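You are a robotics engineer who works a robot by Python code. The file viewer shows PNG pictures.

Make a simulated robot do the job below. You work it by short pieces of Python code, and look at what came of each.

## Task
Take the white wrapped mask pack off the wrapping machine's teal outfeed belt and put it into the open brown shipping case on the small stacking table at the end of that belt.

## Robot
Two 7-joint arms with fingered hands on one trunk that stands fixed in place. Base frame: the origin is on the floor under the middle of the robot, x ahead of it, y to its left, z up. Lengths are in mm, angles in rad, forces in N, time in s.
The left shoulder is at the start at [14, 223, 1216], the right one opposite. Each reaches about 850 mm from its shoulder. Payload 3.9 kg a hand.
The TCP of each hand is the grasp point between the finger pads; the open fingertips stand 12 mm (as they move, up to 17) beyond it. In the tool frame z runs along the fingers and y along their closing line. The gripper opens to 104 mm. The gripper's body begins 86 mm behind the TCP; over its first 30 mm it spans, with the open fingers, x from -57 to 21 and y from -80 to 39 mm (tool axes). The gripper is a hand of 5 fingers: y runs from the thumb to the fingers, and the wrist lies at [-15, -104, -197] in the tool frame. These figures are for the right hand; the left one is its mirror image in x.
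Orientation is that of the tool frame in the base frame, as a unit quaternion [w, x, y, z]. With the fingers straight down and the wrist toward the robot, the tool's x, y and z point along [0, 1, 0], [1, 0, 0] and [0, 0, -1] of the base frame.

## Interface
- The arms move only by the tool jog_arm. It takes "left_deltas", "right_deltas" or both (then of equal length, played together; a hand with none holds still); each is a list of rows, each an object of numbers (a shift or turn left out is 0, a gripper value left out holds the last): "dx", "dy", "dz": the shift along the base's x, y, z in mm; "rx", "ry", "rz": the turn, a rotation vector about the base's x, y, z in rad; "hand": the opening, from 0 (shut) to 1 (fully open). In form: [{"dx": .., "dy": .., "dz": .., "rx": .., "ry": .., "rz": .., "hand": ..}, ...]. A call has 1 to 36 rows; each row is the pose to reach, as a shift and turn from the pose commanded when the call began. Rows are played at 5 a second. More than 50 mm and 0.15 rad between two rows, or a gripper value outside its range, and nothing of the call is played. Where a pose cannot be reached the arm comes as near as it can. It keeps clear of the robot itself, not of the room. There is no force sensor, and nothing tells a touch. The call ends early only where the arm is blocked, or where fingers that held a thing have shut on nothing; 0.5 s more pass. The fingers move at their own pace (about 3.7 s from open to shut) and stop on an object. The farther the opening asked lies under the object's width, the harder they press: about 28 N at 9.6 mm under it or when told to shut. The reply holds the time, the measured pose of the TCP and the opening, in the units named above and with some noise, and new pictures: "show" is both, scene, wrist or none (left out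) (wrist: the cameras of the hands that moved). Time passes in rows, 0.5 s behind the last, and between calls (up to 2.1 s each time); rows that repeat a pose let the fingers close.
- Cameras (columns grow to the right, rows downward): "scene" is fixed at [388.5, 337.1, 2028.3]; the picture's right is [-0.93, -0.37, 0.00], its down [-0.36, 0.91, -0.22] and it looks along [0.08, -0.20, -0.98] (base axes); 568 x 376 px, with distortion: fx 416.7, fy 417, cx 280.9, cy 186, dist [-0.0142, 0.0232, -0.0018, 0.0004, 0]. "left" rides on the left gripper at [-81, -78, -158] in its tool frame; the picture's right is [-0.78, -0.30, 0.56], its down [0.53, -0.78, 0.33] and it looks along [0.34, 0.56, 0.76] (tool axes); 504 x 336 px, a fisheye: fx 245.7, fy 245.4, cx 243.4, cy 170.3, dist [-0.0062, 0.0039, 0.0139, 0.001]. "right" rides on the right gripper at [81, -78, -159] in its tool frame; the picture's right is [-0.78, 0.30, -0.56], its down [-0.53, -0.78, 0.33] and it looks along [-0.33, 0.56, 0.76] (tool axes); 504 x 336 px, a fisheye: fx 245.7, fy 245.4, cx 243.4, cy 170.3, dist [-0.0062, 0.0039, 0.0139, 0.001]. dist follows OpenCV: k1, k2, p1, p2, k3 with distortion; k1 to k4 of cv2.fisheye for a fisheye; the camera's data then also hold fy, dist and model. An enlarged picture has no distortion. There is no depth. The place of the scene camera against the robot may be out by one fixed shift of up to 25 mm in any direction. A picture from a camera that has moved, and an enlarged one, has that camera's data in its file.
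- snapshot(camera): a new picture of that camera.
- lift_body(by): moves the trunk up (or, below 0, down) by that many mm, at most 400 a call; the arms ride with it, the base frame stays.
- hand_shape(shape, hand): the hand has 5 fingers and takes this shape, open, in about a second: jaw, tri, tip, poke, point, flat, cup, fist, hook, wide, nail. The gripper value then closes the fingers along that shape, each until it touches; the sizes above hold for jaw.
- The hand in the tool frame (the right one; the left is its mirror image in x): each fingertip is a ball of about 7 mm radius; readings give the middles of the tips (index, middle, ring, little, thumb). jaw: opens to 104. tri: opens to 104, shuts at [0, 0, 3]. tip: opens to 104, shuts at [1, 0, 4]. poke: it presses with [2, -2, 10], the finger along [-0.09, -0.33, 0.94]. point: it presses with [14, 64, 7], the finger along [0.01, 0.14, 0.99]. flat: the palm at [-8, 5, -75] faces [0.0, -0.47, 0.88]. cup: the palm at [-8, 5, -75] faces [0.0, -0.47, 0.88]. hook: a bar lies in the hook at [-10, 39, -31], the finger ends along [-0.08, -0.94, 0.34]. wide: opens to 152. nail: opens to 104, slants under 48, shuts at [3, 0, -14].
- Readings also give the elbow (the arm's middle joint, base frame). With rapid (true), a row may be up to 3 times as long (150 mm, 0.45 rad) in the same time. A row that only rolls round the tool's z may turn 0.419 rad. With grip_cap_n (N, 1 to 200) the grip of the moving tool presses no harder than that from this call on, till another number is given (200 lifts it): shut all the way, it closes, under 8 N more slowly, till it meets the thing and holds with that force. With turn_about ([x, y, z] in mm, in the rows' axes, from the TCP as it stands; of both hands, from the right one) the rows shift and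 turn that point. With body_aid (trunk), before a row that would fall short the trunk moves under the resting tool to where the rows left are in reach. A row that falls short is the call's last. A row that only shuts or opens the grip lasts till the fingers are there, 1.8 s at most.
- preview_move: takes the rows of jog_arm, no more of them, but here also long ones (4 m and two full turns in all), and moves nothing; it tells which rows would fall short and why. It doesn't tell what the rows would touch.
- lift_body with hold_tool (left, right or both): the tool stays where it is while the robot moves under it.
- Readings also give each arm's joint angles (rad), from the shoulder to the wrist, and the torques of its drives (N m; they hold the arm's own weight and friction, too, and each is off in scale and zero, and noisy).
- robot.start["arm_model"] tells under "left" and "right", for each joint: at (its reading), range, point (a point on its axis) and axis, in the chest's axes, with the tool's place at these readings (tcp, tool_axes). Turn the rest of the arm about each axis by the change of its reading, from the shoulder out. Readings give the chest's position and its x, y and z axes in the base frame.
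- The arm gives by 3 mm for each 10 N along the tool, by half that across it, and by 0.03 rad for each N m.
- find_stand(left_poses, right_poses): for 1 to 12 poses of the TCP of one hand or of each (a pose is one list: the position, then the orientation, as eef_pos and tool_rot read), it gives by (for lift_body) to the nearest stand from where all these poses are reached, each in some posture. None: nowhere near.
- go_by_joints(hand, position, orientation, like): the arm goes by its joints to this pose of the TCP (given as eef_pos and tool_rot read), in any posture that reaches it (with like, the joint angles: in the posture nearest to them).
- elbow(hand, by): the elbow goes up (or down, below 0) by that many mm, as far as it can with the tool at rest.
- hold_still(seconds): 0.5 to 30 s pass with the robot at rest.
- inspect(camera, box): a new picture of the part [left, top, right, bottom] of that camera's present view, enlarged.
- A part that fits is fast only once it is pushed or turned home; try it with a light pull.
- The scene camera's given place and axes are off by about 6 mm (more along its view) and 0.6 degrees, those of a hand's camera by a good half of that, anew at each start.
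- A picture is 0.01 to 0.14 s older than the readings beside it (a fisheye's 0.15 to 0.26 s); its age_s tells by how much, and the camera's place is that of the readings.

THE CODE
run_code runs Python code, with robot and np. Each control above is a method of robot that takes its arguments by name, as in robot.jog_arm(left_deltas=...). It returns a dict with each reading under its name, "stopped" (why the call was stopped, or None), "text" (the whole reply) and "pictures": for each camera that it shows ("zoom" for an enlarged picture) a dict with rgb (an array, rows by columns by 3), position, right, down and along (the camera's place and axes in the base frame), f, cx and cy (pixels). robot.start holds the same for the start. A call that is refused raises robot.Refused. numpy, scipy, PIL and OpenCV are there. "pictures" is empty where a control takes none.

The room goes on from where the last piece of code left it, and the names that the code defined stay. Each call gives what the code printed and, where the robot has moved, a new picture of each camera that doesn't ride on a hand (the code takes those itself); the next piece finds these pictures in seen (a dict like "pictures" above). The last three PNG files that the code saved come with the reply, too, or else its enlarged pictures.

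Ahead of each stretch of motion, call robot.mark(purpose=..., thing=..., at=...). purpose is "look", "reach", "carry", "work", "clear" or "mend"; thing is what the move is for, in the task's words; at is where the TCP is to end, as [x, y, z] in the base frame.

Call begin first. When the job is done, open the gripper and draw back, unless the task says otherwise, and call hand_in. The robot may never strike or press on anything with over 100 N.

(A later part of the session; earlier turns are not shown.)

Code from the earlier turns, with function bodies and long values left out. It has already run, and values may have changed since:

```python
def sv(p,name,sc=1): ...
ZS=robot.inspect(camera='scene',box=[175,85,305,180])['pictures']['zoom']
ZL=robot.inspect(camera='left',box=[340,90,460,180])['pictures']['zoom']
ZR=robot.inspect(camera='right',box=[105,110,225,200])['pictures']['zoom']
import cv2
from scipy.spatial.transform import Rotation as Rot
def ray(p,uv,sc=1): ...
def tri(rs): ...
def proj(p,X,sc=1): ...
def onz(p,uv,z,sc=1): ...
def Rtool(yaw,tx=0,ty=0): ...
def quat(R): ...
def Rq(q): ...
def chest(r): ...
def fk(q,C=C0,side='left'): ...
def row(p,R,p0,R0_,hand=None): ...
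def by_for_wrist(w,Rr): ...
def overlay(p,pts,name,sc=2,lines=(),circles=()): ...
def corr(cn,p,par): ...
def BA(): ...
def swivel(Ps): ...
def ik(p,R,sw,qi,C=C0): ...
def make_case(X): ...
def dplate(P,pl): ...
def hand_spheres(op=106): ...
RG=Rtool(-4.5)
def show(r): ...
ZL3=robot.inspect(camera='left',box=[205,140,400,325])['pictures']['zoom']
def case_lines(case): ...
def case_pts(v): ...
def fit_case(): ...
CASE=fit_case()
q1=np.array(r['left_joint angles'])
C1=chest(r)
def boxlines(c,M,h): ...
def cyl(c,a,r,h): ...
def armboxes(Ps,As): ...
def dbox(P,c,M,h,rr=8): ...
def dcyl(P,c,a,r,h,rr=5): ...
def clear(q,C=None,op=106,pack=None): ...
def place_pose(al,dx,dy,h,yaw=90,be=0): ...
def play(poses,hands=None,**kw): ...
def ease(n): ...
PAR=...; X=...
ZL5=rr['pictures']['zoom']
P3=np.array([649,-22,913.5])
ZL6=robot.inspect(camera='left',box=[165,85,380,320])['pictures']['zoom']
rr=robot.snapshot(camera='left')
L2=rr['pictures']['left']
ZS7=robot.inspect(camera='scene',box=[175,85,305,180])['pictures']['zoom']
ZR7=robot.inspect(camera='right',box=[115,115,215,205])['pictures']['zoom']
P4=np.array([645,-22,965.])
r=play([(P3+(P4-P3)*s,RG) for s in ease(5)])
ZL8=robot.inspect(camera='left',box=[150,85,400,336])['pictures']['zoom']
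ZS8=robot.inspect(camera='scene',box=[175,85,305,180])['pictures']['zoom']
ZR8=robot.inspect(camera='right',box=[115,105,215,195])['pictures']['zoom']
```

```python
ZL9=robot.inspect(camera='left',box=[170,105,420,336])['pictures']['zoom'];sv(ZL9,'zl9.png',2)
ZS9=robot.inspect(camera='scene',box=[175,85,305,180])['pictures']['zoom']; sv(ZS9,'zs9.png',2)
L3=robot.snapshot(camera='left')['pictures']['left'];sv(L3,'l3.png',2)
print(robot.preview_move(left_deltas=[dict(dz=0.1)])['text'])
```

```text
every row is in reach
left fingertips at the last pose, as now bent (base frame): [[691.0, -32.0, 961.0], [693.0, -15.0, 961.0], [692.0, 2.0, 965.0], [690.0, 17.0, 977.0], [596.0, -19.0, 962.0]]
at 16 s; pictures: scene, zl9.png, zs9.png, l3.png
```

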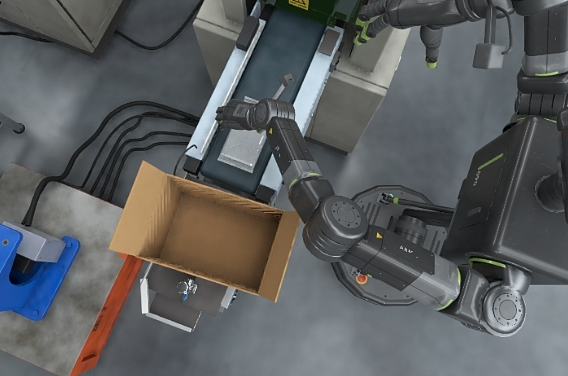

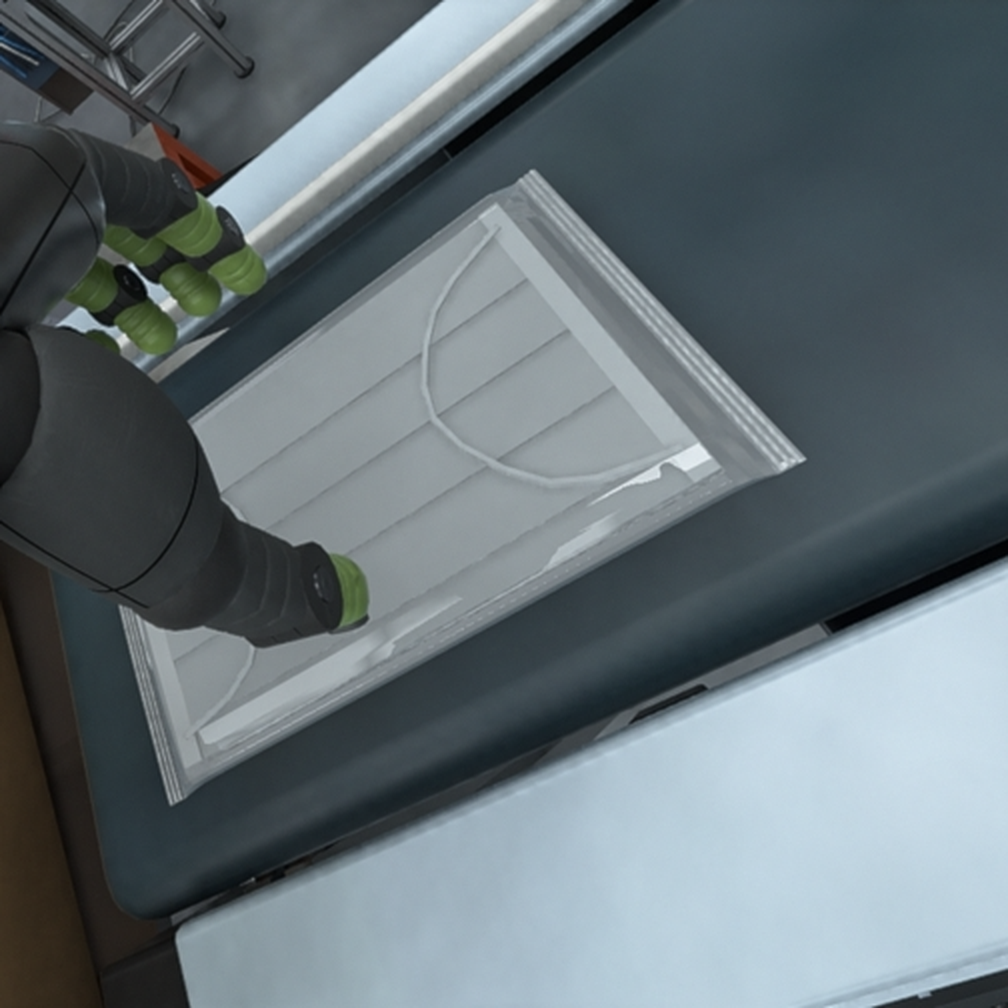

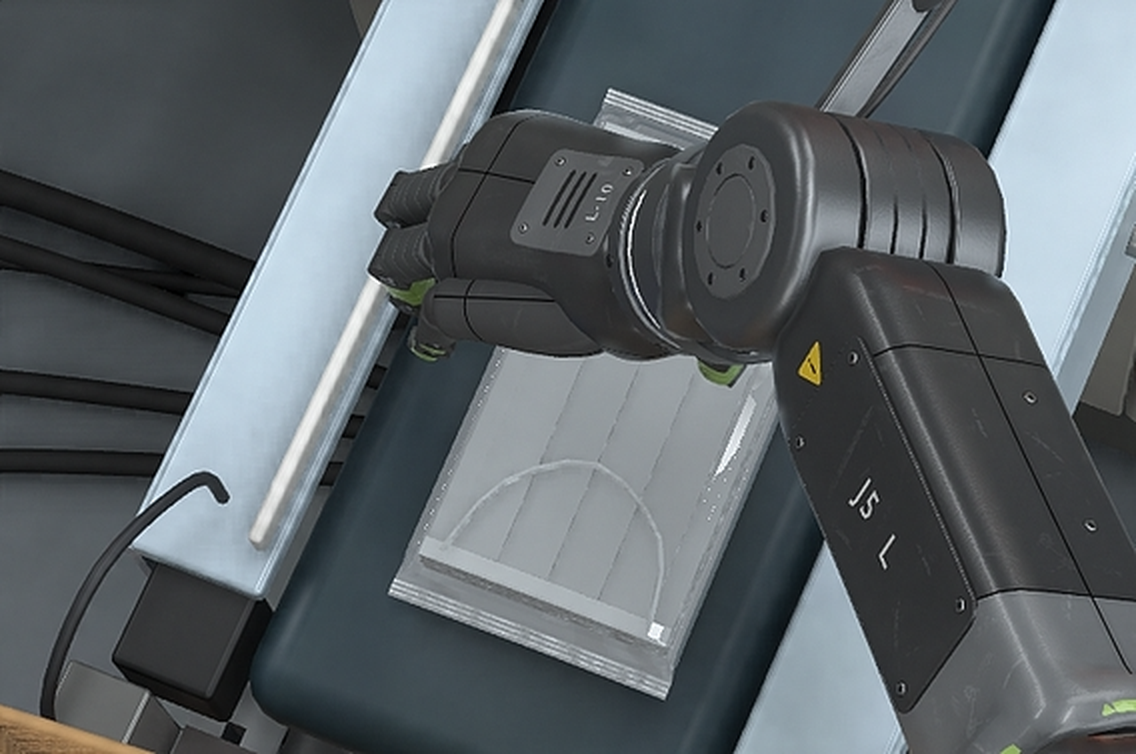

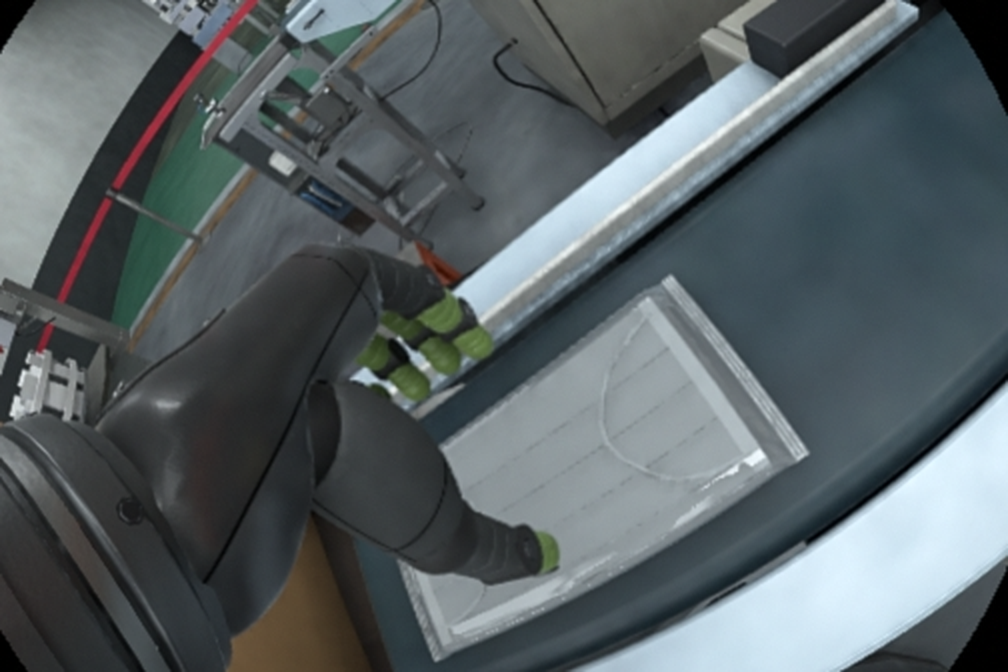

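```python
cS=corr('S',ZS9,PAR);cL=corr('L',ZL9,PAR);cR=corr('R',ZR8,PAR)
A2=tri([ray(cL,(536,170),2),ray(cS,(610,88),2)]);B2=tri([ray(cL,(805,459),2),ray(cR,(705,942),2)]);C2=tri([ray(cL,(170,805),2),ray(cS,(667,700),2)]);D2=onz(cS,(388,594),910.5,2)
print(A2,B2,C2,D2);Q=np.array([A2[0],B2[0],C2[0],D2]);ctr=Q.mean(0);ax=Q[2]+Q[3]-Q[0]-Q[1];yaw2=-np.degrees(np.arctan2(ax[0],ax[1]));print(ctr,yaw2)
# plane sweep on the belt's texture
def ortho(p,z,xr,yr):
    gx,gy=np.meshgrid(np.arange(*xr,1.),np.arange(*yr,1.));uv=proj(p,np.c_[gx.ravel(),gy.ravel(),np.full(gx.size,z)]).astype(np.float32)
    return cv2.remap(np.asarray(p['rgb']).astype(np.float32).mean(2),uv[:,0].reshape(gx.shape),uv[:,1].reshape(gx.shape),cv2.INTER_LINEAR,borderMode=cv2.BORDER_REPLICATE)
def sweep(pa,pb,xr,yr,zs,s1=1.5,s2=6):
    o=[]
    for z in zs:
        a,b=[ortho(p,z,xr,yr) for p in(pa,pb)];a,b=[(cv2.GaussianBlur(i,(0,0),s1)-cv2.GaussianBlur(i,(0,0),s2))[8:-8,8:-8].ravel() for i in(a,b)];o.append(np.corrcoef(a,b)[0,1])
    return zs[int(np.argmax(o))],round(max(o),2)
c3,c4,c6=[corr('L',p,PAR) for p in(ZL3,ZL5,ZL6)];cs=corr('S',ZS,PAR);cl0=corr('L',ZL,PAR);cr0=corr('R',ZR,PAR)
zs=np.arange(885,930,.5)
for n,(a,b) in {'3-S':(c3,cs),'4-S':(c4,cs),'3-L0':(c3,cl0),'4-L0':(c4,cl0),'4-R':(c4,cr0),'3-4':(c3,c4)}.items():
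    print(n,'belt',sweep(a,b,(580,695),(-175,-115),zs),'top',sweep(a,b,(615,690),(-85,0),zs,.8,3))
for Cc,nm in((C1,'now'),((C1[0]+[-10,0,55],C1[1]),'raised')):
  for sw in(38,48,55,65):
    q,e=ik(np.array([ctr[0],ctr[1]-5,909.]),Rtool(yaw2,0,-3),sw,q1,Cc);Ps=fk(q,Cc)[2];print(nm,'grasp',round(swivel(Ps)),round(q[2],2),round(q[3],2),{k:v for k,v in clear(q,Cc).items() if k in('fore','elbow')})
  for sw in(42,50,60,70):
    p,Rr=place_pose(20,0,0,0);q,e=ik(p,Rr,sw,np.array([1.75,.45,-2.2,.95,2.0,-1,2.1]),Cc);Ps=fk(q,Cc)[2];print(nm,'place',round(swivel(Ps)),round(q[2],2),round(q[3],2),{k:v for k,v in clear(q,Cc).items() if k in('fore','elbow')})
```

```text
(array([ 679.5, -115.5,  914.8]), array([0.2, 0.2])) (array([ 577.9, -118.7,  905.7]), array([0.4, 0.4])) (array([573. ,  86.7, 913.2]), array([0.8, 0.8])) [677.6  87.5 910.5]
[627. -15. 911.] 0.948940687964386
3-S belt (np.float64(900.0), np.float64(0.75)) top (np.float64(923.0), np.float64(0.86))
4-S belt (np.float64(898.5), np.float64(0.78)) top (np.float64(919.5), np.float64(0.75))
3-L0 belt (np.float64(902.5), np.float64(0.75)) top (np.float64(923.0), np.float64(0.67))
4-L0 belt (np.float64(902.5), np.float64(0.82)) top (np.float64(921.0), np.float64(0.86))
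4-R belt (np.float64(893.0), np.float64(0.81)) top (np.float64(919.5), np.float64(0.78))
3-4 belt (np.float64(893.5), np.float64(0.79)) top (np.float64(915.0), np.float64(0.79))
now grasp 38 -2.46 1.07 {'fore': (37, 'nflap'), 'elbow': (62, 'nflap')}
now grasp 53 -2.24 1.07 {'fore': (14, 'nflap'), 'elbow': (37, 'nflap')}
now grasp 53 -2.23 1.07 {'fore': (14, 'nflap'), 'elbow': (36, 'nflap')}
now grasp 65 -2.05 1.07 {'fore': (-8, 'nflap'), 'elbow': (15, 'nflap')}
now place 42 -2.5 1.12 {'fore': (27, 'nflap'), 'elbow': (78, 'nflap')}
now place 50 -2.35 1.12 {'fore': (19, 'nflap'), 'elbow': (67, 'nflap')}
now place 56 -2.24 1.12 {'fore': (12, 'nflap'), 'elbow': (59, 'nflap')}
now place 70 -1.97 1.12 {'fore': (-6, 'nflap'), 'elbow': (50, 'nflap')}
raised grasp 38 -2.5 0.9 {'fore': (48, 'nflap'), 'elbow': (72, 'nflap')}
raised grasp 48 -2.35 0.9 {'fore': (35, 'nflap'), 'elbow': (59, 'nflap')}
raised grasp 55 -2.24 0.9 {'fore': (24, 'nflap'), 'elbow': (50, 'nflap')}
raised grasp 65 -2.08 0.9 {'fore': (7, 'nflap'), 'elbow': (37, 'nflap')}
raised place 42 -2.47 0.97 {'fore': (31, 'nflap'), 'elbow': (86, 'nflap')}
raised place 55 -2.24 0.97 {'fore': (19, 'nflap'), 'elbow': (71, 'nflap')}
raised place 55 -2.23 0.97 {'fore': (18, 'nflap'), 'elbow': (71, 'nflap')}
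raised place 69 -1.97 0.97 {'fore': (2, 'nflap'), 'elbow': (58, 'nflap')}
at 16 s; pictures: none, as the robot has not moved
```

```python
RG2=Rtool(0.9,-1,-4);P5=np.array([627.5,-19,936.]);P6=np.array([627.5,-19,909.5])
robot.mark(purpose='mend',thing='white wrapped mask pack',at=P6.tolist())
r=robot.elbow(hand='left',by=30);show(r)
def slerp(Ra,Rb,s): return Rot.from_rotvec(s*Rot.from_matrix(Rb@Ra.T).as_rotvec()).as_matrix()@Ra
r=play([(P4+(P5-P4)*s,slerp(RG,RG2,s)) for s in ease(4)],hands=[0.8]*4)
ZL10=robot.inspect(camera='left',box=[170,95,420,336])['pictures']['zoom']
p=np.array(r['left_eef_pos']);tips4=p+np.array(r['left_fingertips'])@Rq(r['left_tool_rot']).T;print(tips4)
overlay(corr('L',ZL10,PAR),list(Q),'o3.png',circles=[(t,7) for t in tips4]+[(t-[0,0,26],7) for t in tips4])
print(robot.preview_move(left_deltas=[dict(dz=-26.5)])['text'])
```

```text
stopped None t 17.0
  left_eef_pos [645.1, -22.7, 962.9]
  left_tool_rot [0.0, 0.735, 0.679, 0.0]
  left_opening 82.4
  left_fingertips [[-5.4, 48.7, 3.9], [11.2, 49.1, 4.2], [28.8, 49.8, -0.6], [44.1, 49.8, -14.4], [0.1, -50.0, 2.7]]
  left_joint angles [1.866, -0.099, -2.426, 0.991, 1.719, -0.656, 1.115]
  left_joint torques [27.87, 1.59, 2.68, -5.14, -0.42, 0.23, -0.01]
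  left_elbow [331.1, 176.9, 1292.0]
  chest position [-23.5, -0.8, 1216.2]
  trunk travel left (down, up) [-330.0, 61.0]
  right_eef_pos [365.6, -64.0, 1445.2]
  swivel 37.681121297008204 fk [644.6 -23.  964.2] {'hand': (152, 'right'), 'cam': (240, 'right'), 'wrist': (159, 'right'), 'fore': (64, 'nflap'), 'elbow': (85, 'nflap')}
stopped None t 18.2
  left_eef_pos [627.9, -18.6, 936.2]
  left_tool_rot [0.032, 0.7, 0.713, -0.02]
  left_opening 120.3
  left_fingertips [[-6.0, 66.6, -1.8], [11.3, 67.6, -1.5], [28.4, 68.1, -4.4], [42.5, 65.7, -26.0], [-0.7, -69.0, -3.5]]
  left_joint angles [1.854, -0.054, -2.419, 1.131, 1.485, -0.632, 1.461]
  left_joint torques [28.76, 0.66, 2.92, -4.43, -0.41, 0.28, -0.03]
  left_elbow [331.4, 192.0, 1287.4]
  chest position [-23.1, -0.6, 1216.2]
  trunk travel left (down, up) [-330.0, 61.0]
  right_eef_pos [366.0, -63.8, 1445.3]
  swivel 39.286532810095345 fk [628.  -19.6 938.5] {'hand': (140, 'right'), 'cam': (229, 'right'), 'wrist': (142, 'right'), 'fore': (48, 'nflap'), 'elbow': (80, 'nflap')}
[[694.6 -23.2 939.5]
 [695.3  -5.9 938. ]
 [695.4  11.3 939.6]
 [692.4  26.9 960.1]
 [558.9 -20.4 938.6]]
every row is in reach
left fingertips at the last pose, as now bent (base frame): [[695.0, -24.0, 913.0], [695.0, -7.0, 911.0], [695.0, 10.0, 914.0], [691.0, 27.0, 933.0], [558.0, -20.0, 911.0]]
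at 18 s; pictures: scene, o3.png
```

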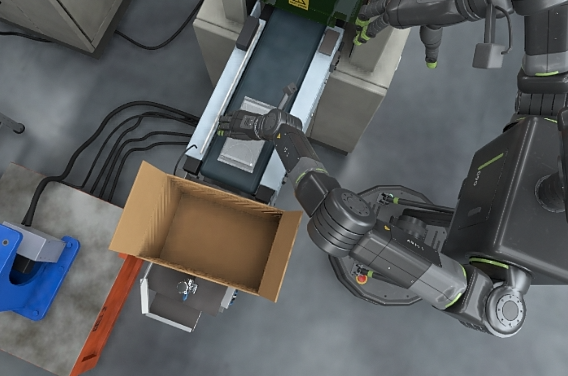

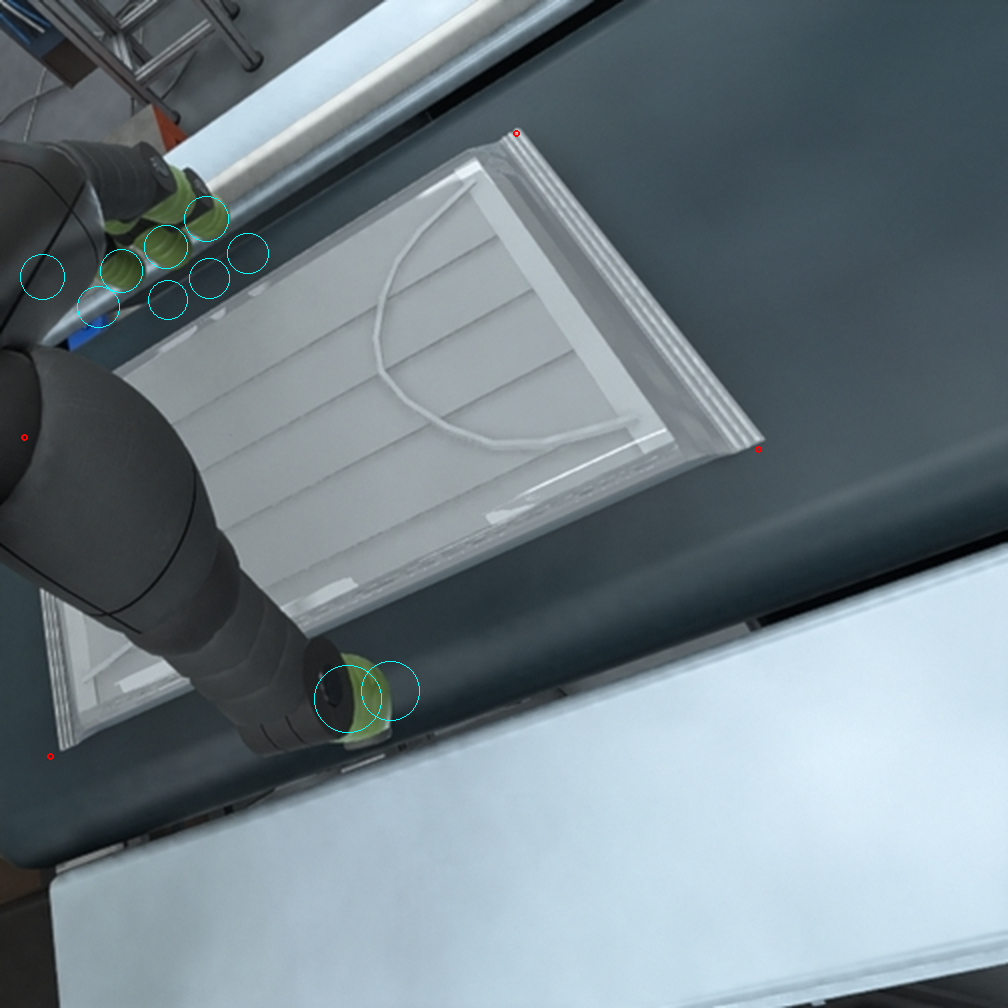

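```python
P6=np.array([628,-19,908.5])
robot.mark(purpose='mend',thing='white wrapped mask pack',at=P6.tolist())
r=play([(P5+(P6-P5)*s,RG2) for s in (0.4,0.8,1.0)])
if r['stopped'] is None and abs(r['left_eef_pos'][2]-P6[2])<3:
    r=robot.jog_arm(left_deltas=[dict(hand=0.36)],grip_cap_n=15);show(r)
sv(robot.inspect(camera='left',box=[165,85,390,330])['pictures']['zoom'],'a1.png',2)
```

```text
stopped None t 19.3
  left_eef_pos [626.8, -17.8, 908.0]
  left_tool_rot [0.032, 0.7, 0.713, -0.02]
  left_opening 121.6
  left_fingertips [[-6.0, 66.6, -1.8], [11.3, 67.6, -1.5], [28.4, 68.1, -4.4], [42.5, 65.7, -26.0], [0.4, -67.9, -3.3]]
  left_joint angles [1.756, -0.031, -2.347, 1.096, 1.358, -0.665, 1.487]
  left_joint torques [27.51, 0.09, 2.9, -4.18, -0.38, 0.22, -0.03]
  left_elbow [338.6, 199.8, 1259.0]
  chest position [-23.4, -0.5, 1216.4]
  trunk travel left (down, up) [-330.0, 61.0]
  right_eef_pos [365.3, -63.5, 1445.4]
  swivel 45.49757694416183 fk [627.4 -20.5 909.8] {'hand': (140, 'right'), 'cam': (228, 'right'), 'wrist': (138, 'right'), 'fore': (24, 'nflap'), 'elbow': (50, 'nflap')}
stopped None t 21.6
  left_eef_pos [627.1, -19.3, 912.2]
  left_tool_rot [0.03, 0.7, 0.713, -0.022]
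  left_opening 45.6
  left_fingertips [[-5.8, 23.9, 2.9], [11.2, 28.8, 3.4], [27.9, 28.6, -0.1], [42.3, 31.5, -12.3], [-0.4, -31.4, 3.2]]
  left_joint angles [1.761, -0.028, -2.342, 1.098, 1.374, -0.67, 1.47]
  left_joint torques [23.5, 1.32, 2.24, -3.67, -0.45, 0.06, -0.05]
  left_elbow [339.7, 198.1, 1259.5]
  chest position [-26.0, -0.5, 1215.5]
  trunk travel left (down, up) [-330.0, 61.0]
  right_eef_pos [363.2, -63.3, 1446.9]
  swivel 45.65787451777565 fk [624.3 -20.3 912.3] {'hand': (140, 'right'), 'cam': (228, 'right'), 'wrist': (138, 'right'), 'fore': (25, 'nflap'), 'elbow': (53, 'nflap')}
at 23 s; pictures: scene, a1.png
```

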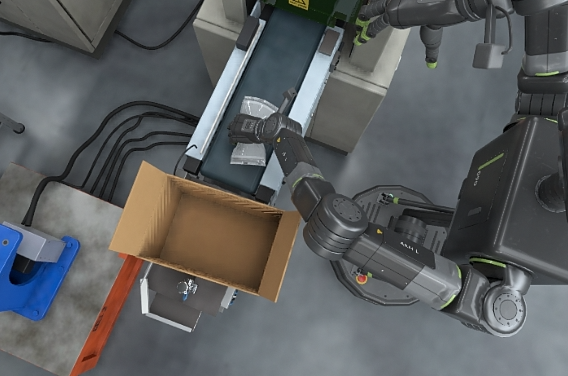

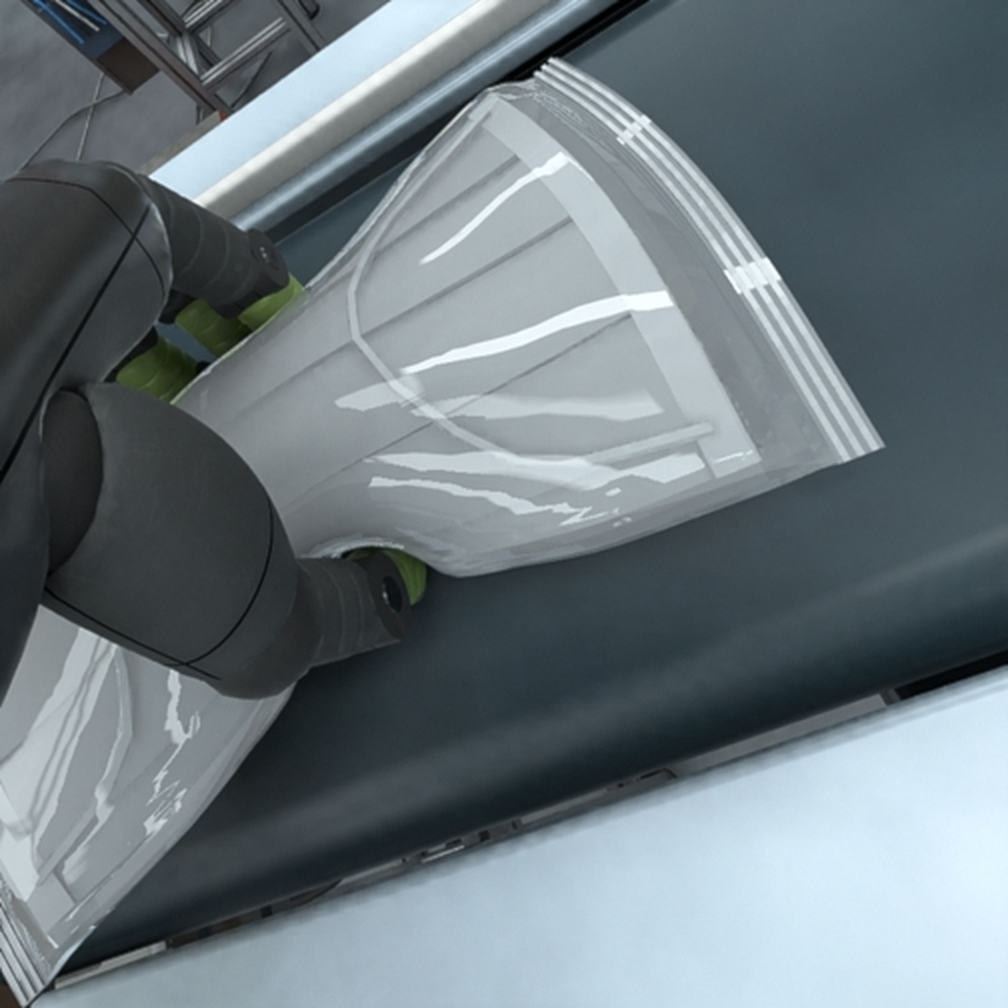

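```python
ZL11=robot.inspect(camera='left',box=[165,85,390,330])['pictures']['zoom'];sv(ZL11,'a2.png',2)
ZS11=robot.inspect(camera='scene',box=[175,85,305,180])['pictures']['zoom']; sv(ZS11,'zs11.png',2)
ZR11=robot.inspect(camera='right',box=[115,115,215,205])['pictures']['zoom'];sv(ZR11,'zr11.png',2)
print(robot.preview_move(left_deltas=[dict(dz=0.1)])['text'])
```

```text
every row is in reach
left fingertips at the last pose, as now bent (base frame): [[648.0, -25.0, 905.0], [649.0, -8.0, 904.0], [643.0, 9.0, 907.0], [645.0, 25.0, 919.0], [598.0, -21.0, 905.0]]
at 29 s; pictures: scene, a2.png, zs11.png, zr11.png
```

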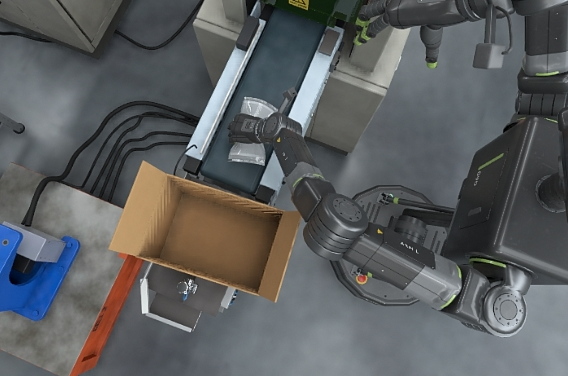

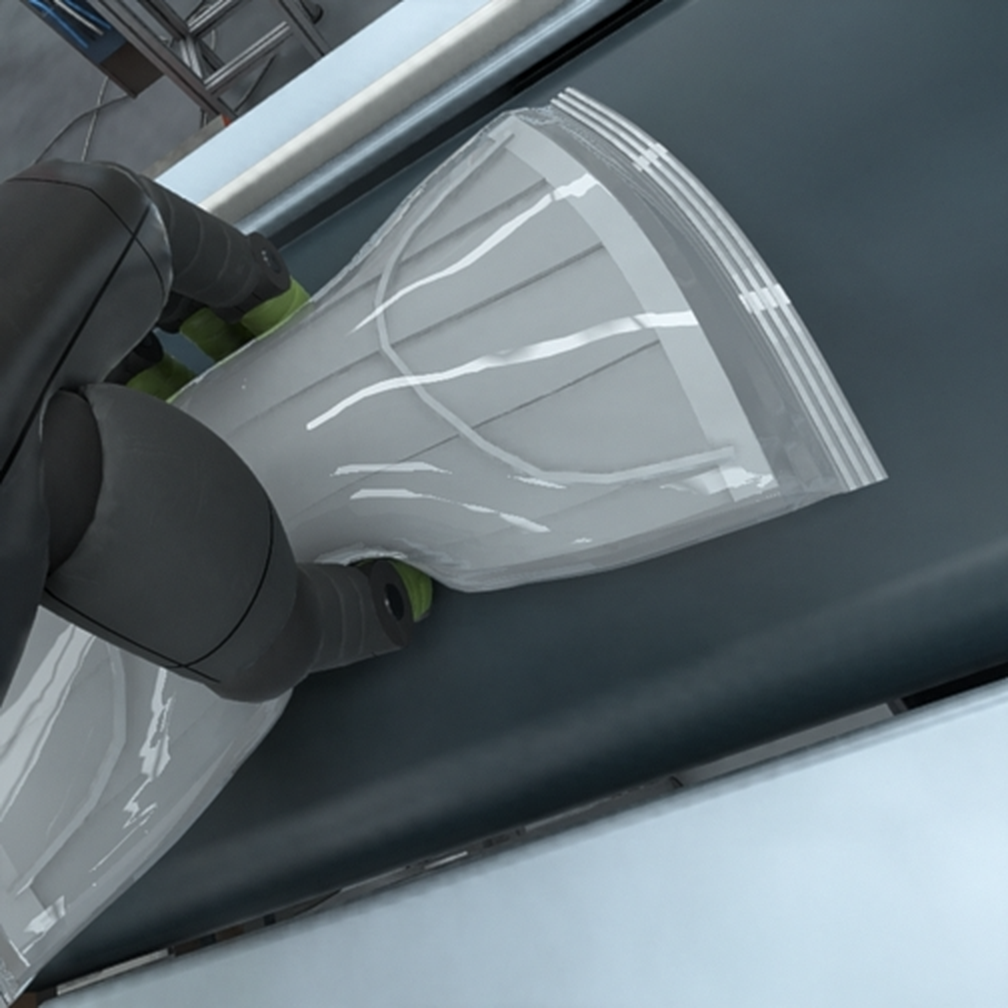

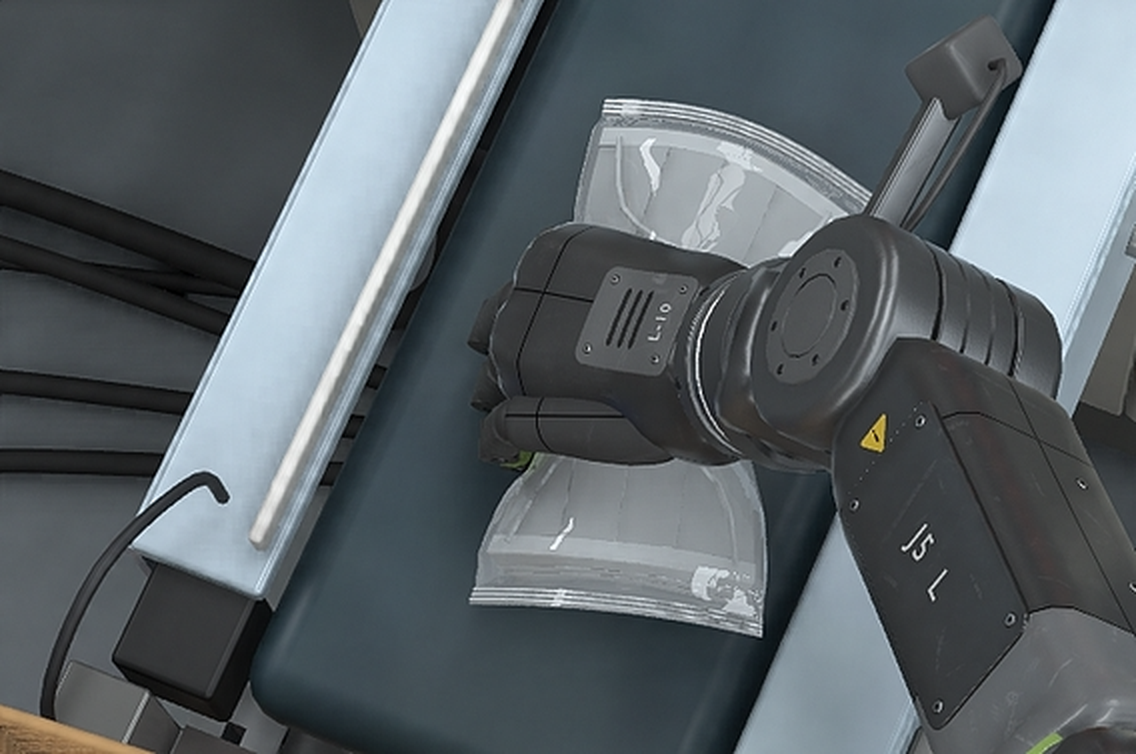

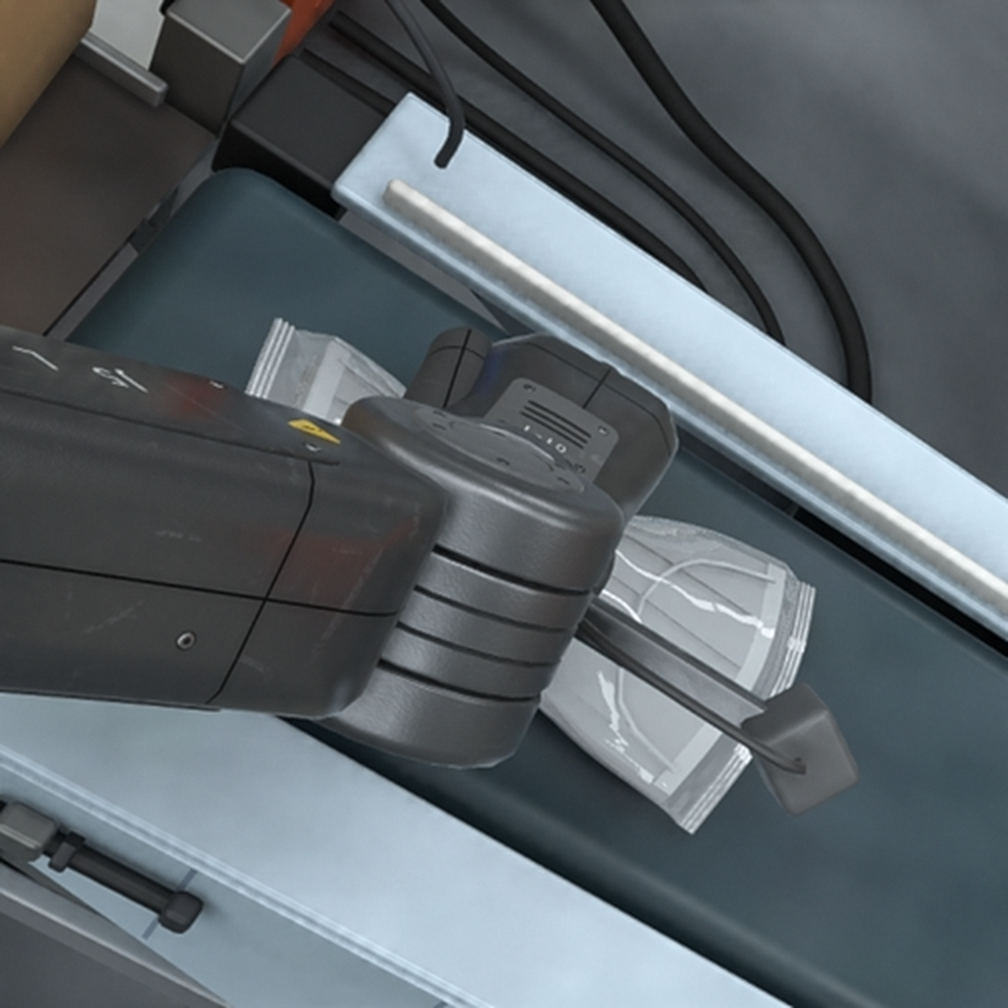

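```python
robot.mark(purpose='carry',thing='white wrapped mask pack',at=[590,286,905])
P7=np.array([626,-19,965.])
r=play([(P6+(P7-P6)*s,RG2) for s in ease(5)])
ZL12=robot.inspect(camera='left',box=[150,85,390,336])['pictures']['zoom'];sv(ZL12,'a1.png',2)
ZS12=robot.inspect(camera='scene',box=[175,85,305,180])['pictures']['zoom']; sv(ZS12,'zs12.png',2)
ZR12=robot.inspect(camera='right',box=[115,105,215,195])['pictures']['zoom'];sv(ZR12,'zr12.png',2)
```

```text
stopped None t 31.3
  left_eef_pos [625.4, -17.0, 965.8]
  left_tool_rot [0.032, 0.701, 0.713, -0.016]
  left_opening 34.7
  left_fingertips [[-5.7, 20.1, 4.2], [10.7, 20.9, 4.0], [28.4, 15.0, 0.1], [43.3, 17.4, -13.6], [-0.7, -33.4, 2.8]]
  left_joint angles [1.742, 0.098, -2.044, 1.176, 1.23, -0.89, 1.37]
  left_joint torques [28.25, 0.07, 4.52, -2.72, -0.45, 0.32, 0.07]
  left_elbow [338.0, 236.8, 1257.3]
  chest position [-22.7, 0.3, 1216.6]
  trunk travel left (down, up) [-330.0, 61.0]
  right_eef_pos [364.9, -63.0, 1444.5]
  swivel 62.90936690329737 fk [625.3 -17.6 966.8] {'hand': (138, 'right'), 'cam': (231, 'right'), 'wrist': (149, 'nflap'), 'fore': (27, 'nflap'), 'elbow': (50, 'nflap')}
at 31 s; pictures: scene, a1.png, zs12.png, zr12.png
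```

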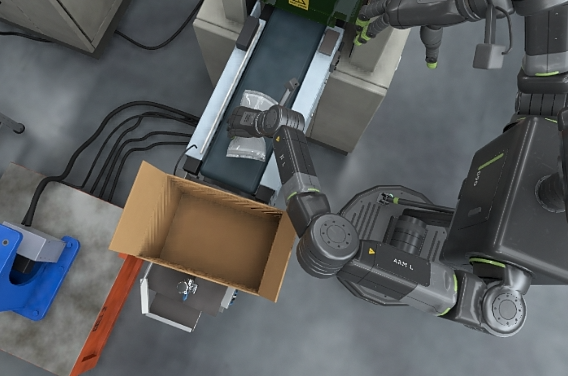

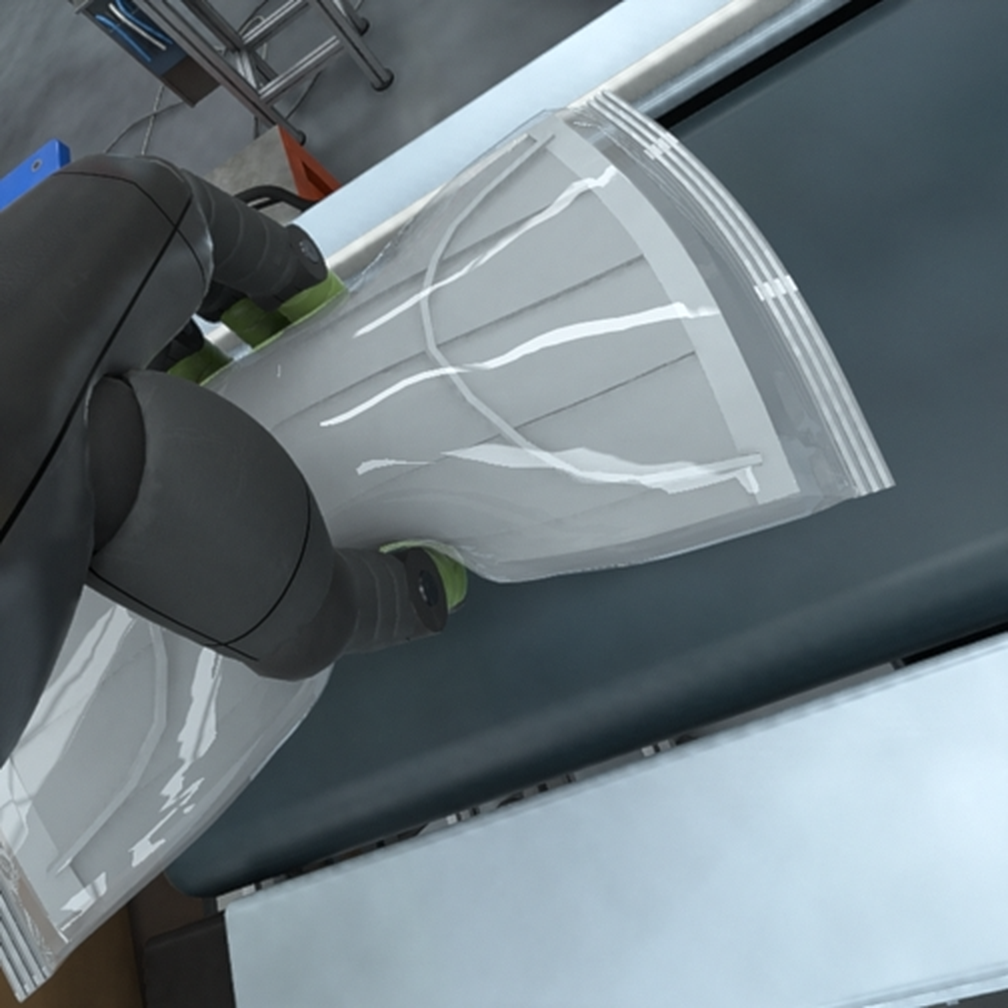

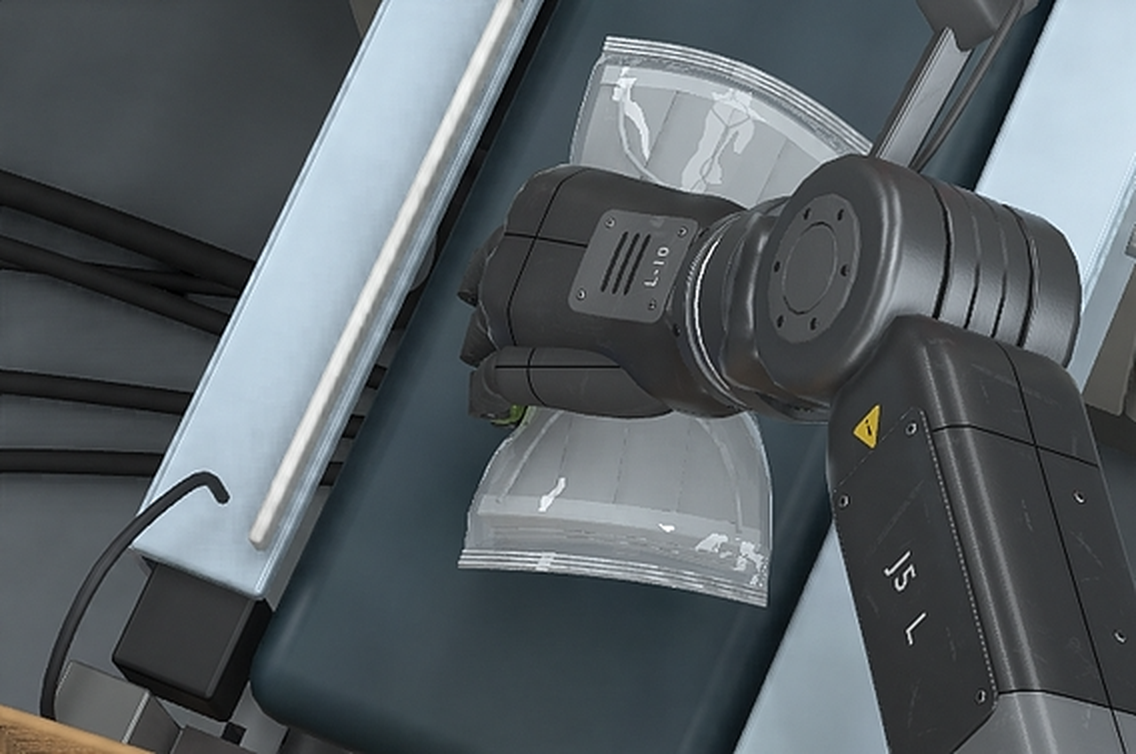

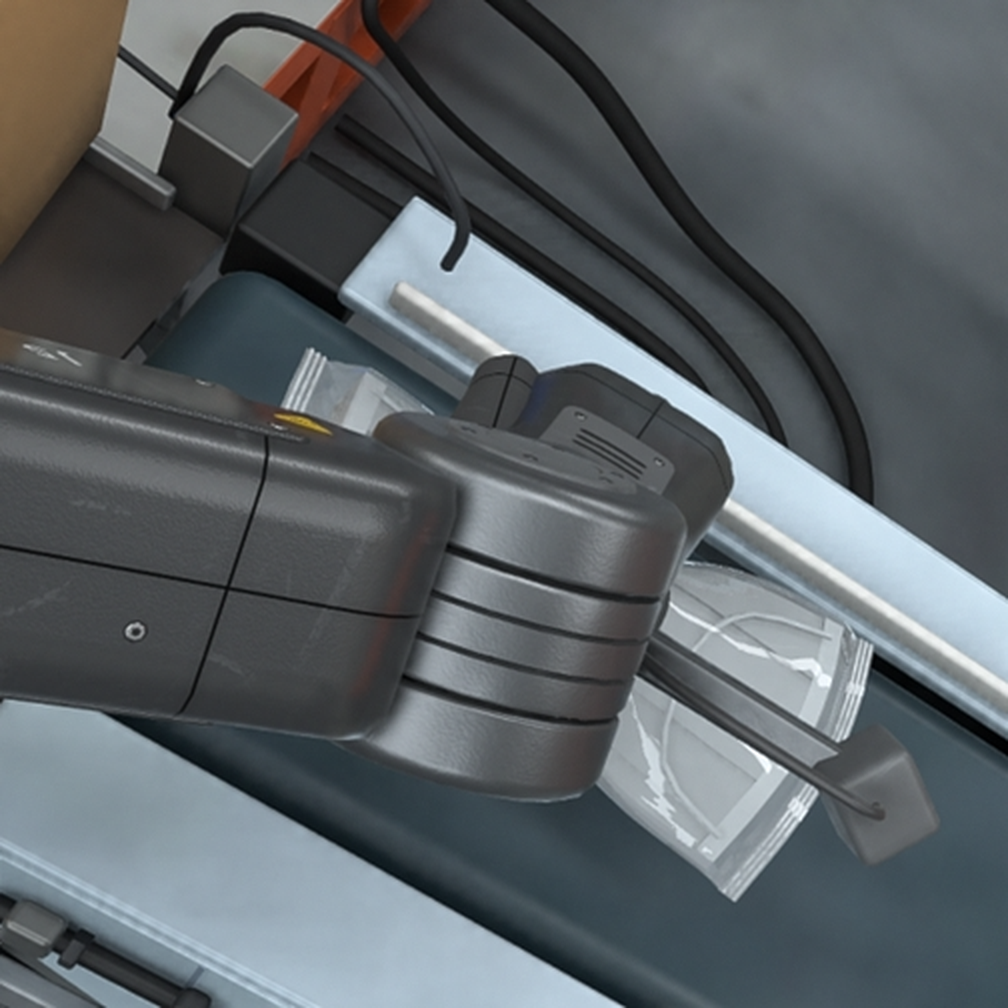

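```python
cS=corr('S',ZS12,PAR);cL=corr('L',ZL12,PAR);cR=corr('R',ZR12,PAR)
cs_=[tri([ray(cL,(608,91),2),ray(cS,(607,37),2)]),tri([ray(cL,(895,486),2),ray(cR,(734,901),2)]),tri([ray(cL,(22,1000),2),ray(cS,(767,606),2)]),tri([ray(cS,(458,567),2),ray(cR,(307,347),2)])]
p=np.array(r['left_eef_pos']);Rm=Rq(r['left_tool_rot']);PKc=np.array([(c[0]-p)@Rm for c in cs_]);print(PKc,[c[1] for c in cs_],[c[0] for c in cs_])
PK=np.concatenate([np.linspace(PKc[i],PKc[(i+1)%4],8)+[0,0,dz] for i in range(4) for dz in(-8,8)])
qn=np.array(r['left_joint angles']);Cn=chest(r)
def Rplace(al,be=-3): return CASE['R']@Rtool(90,0,be)@Rot.from_euler('x',al,degrees=True).as_matrix()
def Pcase(dx,dy,h): return CASE['c']+CASE['R']@np.array([dx,dy,-CASE['H']+4+h])
for al,dx,dy in((18,0,3),(18,8,3),(20,8,0),(20,8,4)):
    for sw in(42,50):
        q,e=ik(Pcase(dx,dy,30),Rplace(al),sw,np.array([1.75,.45,-2.2,.95,2.0,-1,2.1]),Cn)
        print(al,dx,dy,round(swivel(fk(q,Cn)[2])),clear(q,Cn,op=108,pack=PK))
P8=np.array([605,25,1150.]);R8=Rtool(25,3,-4)
SS=[.08,.27,.5,.73,.92,1]
q=qn.copy()
for i,s in enumerate(SS):
    pp=P7+(P8-P7)*np.array([s,s*s,s]);q,e=ik(pp,slerp(RG2,R8,s),63+6*(i+1),q,Cn);print(pp,round(e,1),round(swivel(fk(q,Cn)[2])),q.round(2).tolist(),clear(q,Cn,op=40,pack=PK))
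q8=q
P9=Pcase(6,4,275);R9=Rplace(19)
q9,e=ik(P9,R9,45,np.array([2.1,.45,-2.2,.95,2.0,-1.5,1.7]),Cn);print(P9,q9.round(2).tolist(),e,swivel(fk(q9,Cn)[2]))
for s in np.linspace(0,1,11):
    q=q8+(q9-q8)*s;pp,RR,_,_=fk(q,Cn);print(pp,RR[:,2].round(2).tolist(),clear(q,Cn,op=40,pack=PK))
sv(robot.inspect(camera='left',box=[150,85,390,336])['pictures']['zoom'],'a1.png',2)
```

```text
[[-91.9  45.2  -5.5]
 [-91.7 -55.8   7.5]
 [ 81.1 -81.8 -45.4]
 [104.   15.6 -41.6]] [array([0.7, 0.7]), array([0.2, 0.2]), array([0.6, 0.6]), array([0.2, 0.2])] [array([ 672. , -107.5,  978.5]), array([ 571.2, -109.9,  963.3]), array([ 541.3,   65.5, 1003.8]), array([ 638.3,   89.8, 1000.6])]
18 0 3 43 {'hand': (14, 'left'), 'cam': (39, 'far'), 'pack': (30, 'right'), 'wrist': (17, 'right'), 'fore': (23, 'nflap'), 'elbow': (82, 'nflap')}
18 0 3 50 {'hand': (14, 'left'), 'cam': (39, 'far'), 'pack': (30, 'right'), 'wrist': (17, 'right'), 'fore': (16, 'nflap'), 'elbow': (71, 'nflap')}
18 8 3 42 {'hand': (14, 'left'), 'cam': (31, 'far'), 'pack': (30, 'right'), 'wrist': (17, 'right'), 'fore': (25, 'nflap'), 'elbow': (78, 'nflap')}
18 8 3 50 {'hand': (14, 'left'), 'cam': (31, 'far'), 'pack': (30, 'right'), 'wrist': (17, 'right'), 'fore': (17, 'nflap'), 'elbow': (66, 'nflap')}
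20 8 0 42 {'hand': (18, 'left'), 'cam': (31, 'far'), 'pack': (29, 'right'), 'wrist': (21, 'right'), 'fore': (26, 'nflap'), 'elbow': (79, 'nflap')}
20 8 0 50 {'hand': (18, 'left'), 'cam': (31, 'far'), 'pack': (29, 'right'), 'wrist': (21, 'right'), 'fore': (18, 'nflap'), 'elbow': (68, 'nflap')}
20 8 4 42 {'hand': (14, 'left'), 'cam': (31, 'far'), 'pack': (33, 'right'), 'wrist': (25, 'right'), 'fore': (26, 'nflap'), 'elbow': (80, 'nflap')}
20 8 4 50 {'hand': (14, 'left'), 'cam': (31, 'far'), 'pack': (33, 'right'), 'wrist': (25, 'right'), 'fore': (17, 'nflap'), 'elbow': (69, 'nflap')}
[624.3 -18.7 979.8] 0.0 69 [1.71, 0.11, -1.94, 1.18, 1.18, -0.99, 1.36] {'hand': (139, 'right'), 'cam': (238, 'right'), 'pack': (99, 'right'), 'wrist': (157, 'nflap'), 'fore': (27, 'nflap'), 'elbow': (44, 'nflap')}
[ 620.3  -15.8 1015. ] 0.0 75 [1.72, 0.13, -1.81, 1.19, 1.16, -1.14, 1.37] {'hand': (138, 'right'), 'cam': (252, 'right'), 'pack': (95, 'right'), 'wrist': (168, 'nflap'), 'fore': (42, 'nflap'), 'elbow': (50, 'nflap')}
[ 615.5   -8.  1057.5] 0.0 81 [1.73, 0.14, -1.68, 1.19, 1.14, -1.31, 1.38] {'hand': (130, 'right'), 'cam': (268, 'nflap'), 'pack': (87, 'right'), 'wrist': (181, 'nflap'), 'fore': (62, 'nflap'), 'elbow': (60, 'nflap')}
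[ 610.7    4.4 1100. ] 0.0 87 [1.74, 0.15, -1.56, 1.18, 1.12, -1.47, 1.39] {'hand': (120, 'right'), 'cam': (278, 'nflap'), 'pack': (84, 'right'), 'wrist': (199, 'nflap'), 'fore': (80, 'nflap'), 'elbow': (69, 'nflap')}
[ 606.7   18.2 1135.2] 0.0 93 [1.75, 0.15, -1.43, 1.16, 1.07, -1.61, 1.38] {'hand': (115, 'right'), 'cam': (288, 'nflap'), 'pack': (95, 'right'), 'wrist': (217, 'nflap'), 'fore': (88, 'nflap'), 'elbow': (70, 'nflap')}
[ 605.   25. 1150.] 0.0 99 [1.72, 0.14, -1.33, 1.15, 1.0, -1.69, 1.36] {'hand': (114, 'right'), 'cam': (292, 'nflap'), 'pack': (103, 'right'), 'wrist': (225, 'nflap'), 'fore': (82, 'nflap'), 'elbow': (59, 'nflap')}
[ 578.9  290.8 1151. ] [2.3, 0.43, -2.48, 1.16, 2.05, -1.46, 2.08] 2.536503337187468e-05 45.17928379236785
[ 605.   25. 1150.] [-0.02, -0.09, -1.0] {'hand': (114, 'right'), 'cam': (292, 'nflap'), 'pack': (103, 'right'), 'wrist': (225, 'nflap'), 'fore': (82, 'nflap'), 'elbow': (59, 'nflap')}
[ 604.1   40.  1145.8] [-0.03, -0.09, -1.0] {'hand': (98, 'right'), 'cam': (286, 'nflap'), 'pack': (93, 'right'), 'wrist': (219, 'nflap'), 'fore': (98, 'nflap'), 'elbow': (80, 'nflap')}
[ 603.4   58.9 1141.9] [-0.04, -0.09, -0.99] {'hand': (80, 'right'), 'cam': (278, 'nflap'), 'pack': (84, 'right'), 'wrist': (211, 'nflap'), 'fore': (112, 'nflap'), 'elbow': (101, 'nflap')}
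[ 602.8   81.1 1138.7] [-0.05, -0.1, -0.99] {'hand': (59, 'right'), 'cam': (270, 'nflap'), 'pack': (76, 'right'), 'wrist': (203, 'nflap'), 'fore': (123, 'nflap'), 'elbow': (116, 'nflap')}
[ 601.9  106.3 1136.5] [-0.06, -0.12, -0.99] {'hand': (40, 'right'), 'cam': (254, 'fflap'), 'pack': (69, 'right'), 'wrist': (196, 'nflap'), 'fore': (132, 'nflap'), 'elbow': (129, 'nflap')}
[ 600.5  133.9 1135.7] [-0.05, -0.15, -0.99] {'hand': (28, 'right'), 'cam': (226, 'fflap'), 'pack': (59, 'right'), 'wrist': (189, 'nflap'), 'fore': (141, 'nflap'), 'elbow': (142, 'nflap')}
[ 598.3  163.3 1136.3] [-0.04, -0.18, -0.98] {'hand': (27, 'right'), 'cam': (198, 'fflap'), 'pack': (47, 'right'), 'wrist': (185, 'nflap'), 'fore': (151, 'nflap'), 'elbow': (155, 'nflap')}
[ 595.2  194.1 1138.2] [-0.02, -0.22, -0.98] {'hand': (35, 'right'), 'cam': (176, 'fflap'), 'pack': (35, 'right'), 'wrist': (184, 'nflap'), 'fore': (162, 'nflap'), 'elbow': (169, 'nflap')}
[ 591.   225.8 1141.4] [0.02, -0.25, -0.97] {'hand': (48, 'right'), 'cam': (163, 'fflap'), 'pack': (38, 'fflap'), 'wrist': (187, 'nflap'), 'fore': (173, 'nflap'), 'elbow': (183, 'nflap')}
[ 585.6  258.2 1145.8] [0.07, -0.29, -0.95] {'hand': (64, 'right'), 'cam': (164, 'fflap'), 'pack': (45, 'fflap'), 'wrist': (194, 'nflap'), 'fore': (184, 'nflap'), 'elbow': (197, 'nflap')}
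[ 578.9  290.8 1151. ] [0.13, -0.32, -0.94] {'hand': (69, 'left'), 'cam': (171, 'fflap'), 'pack': (55, 'fflap'), 'wrist': (201, 'nflap'), 'fore': (194, 'nflap'), 'elbow': (212, 'nflap')}
at 31 s; pictures: a1.png
```

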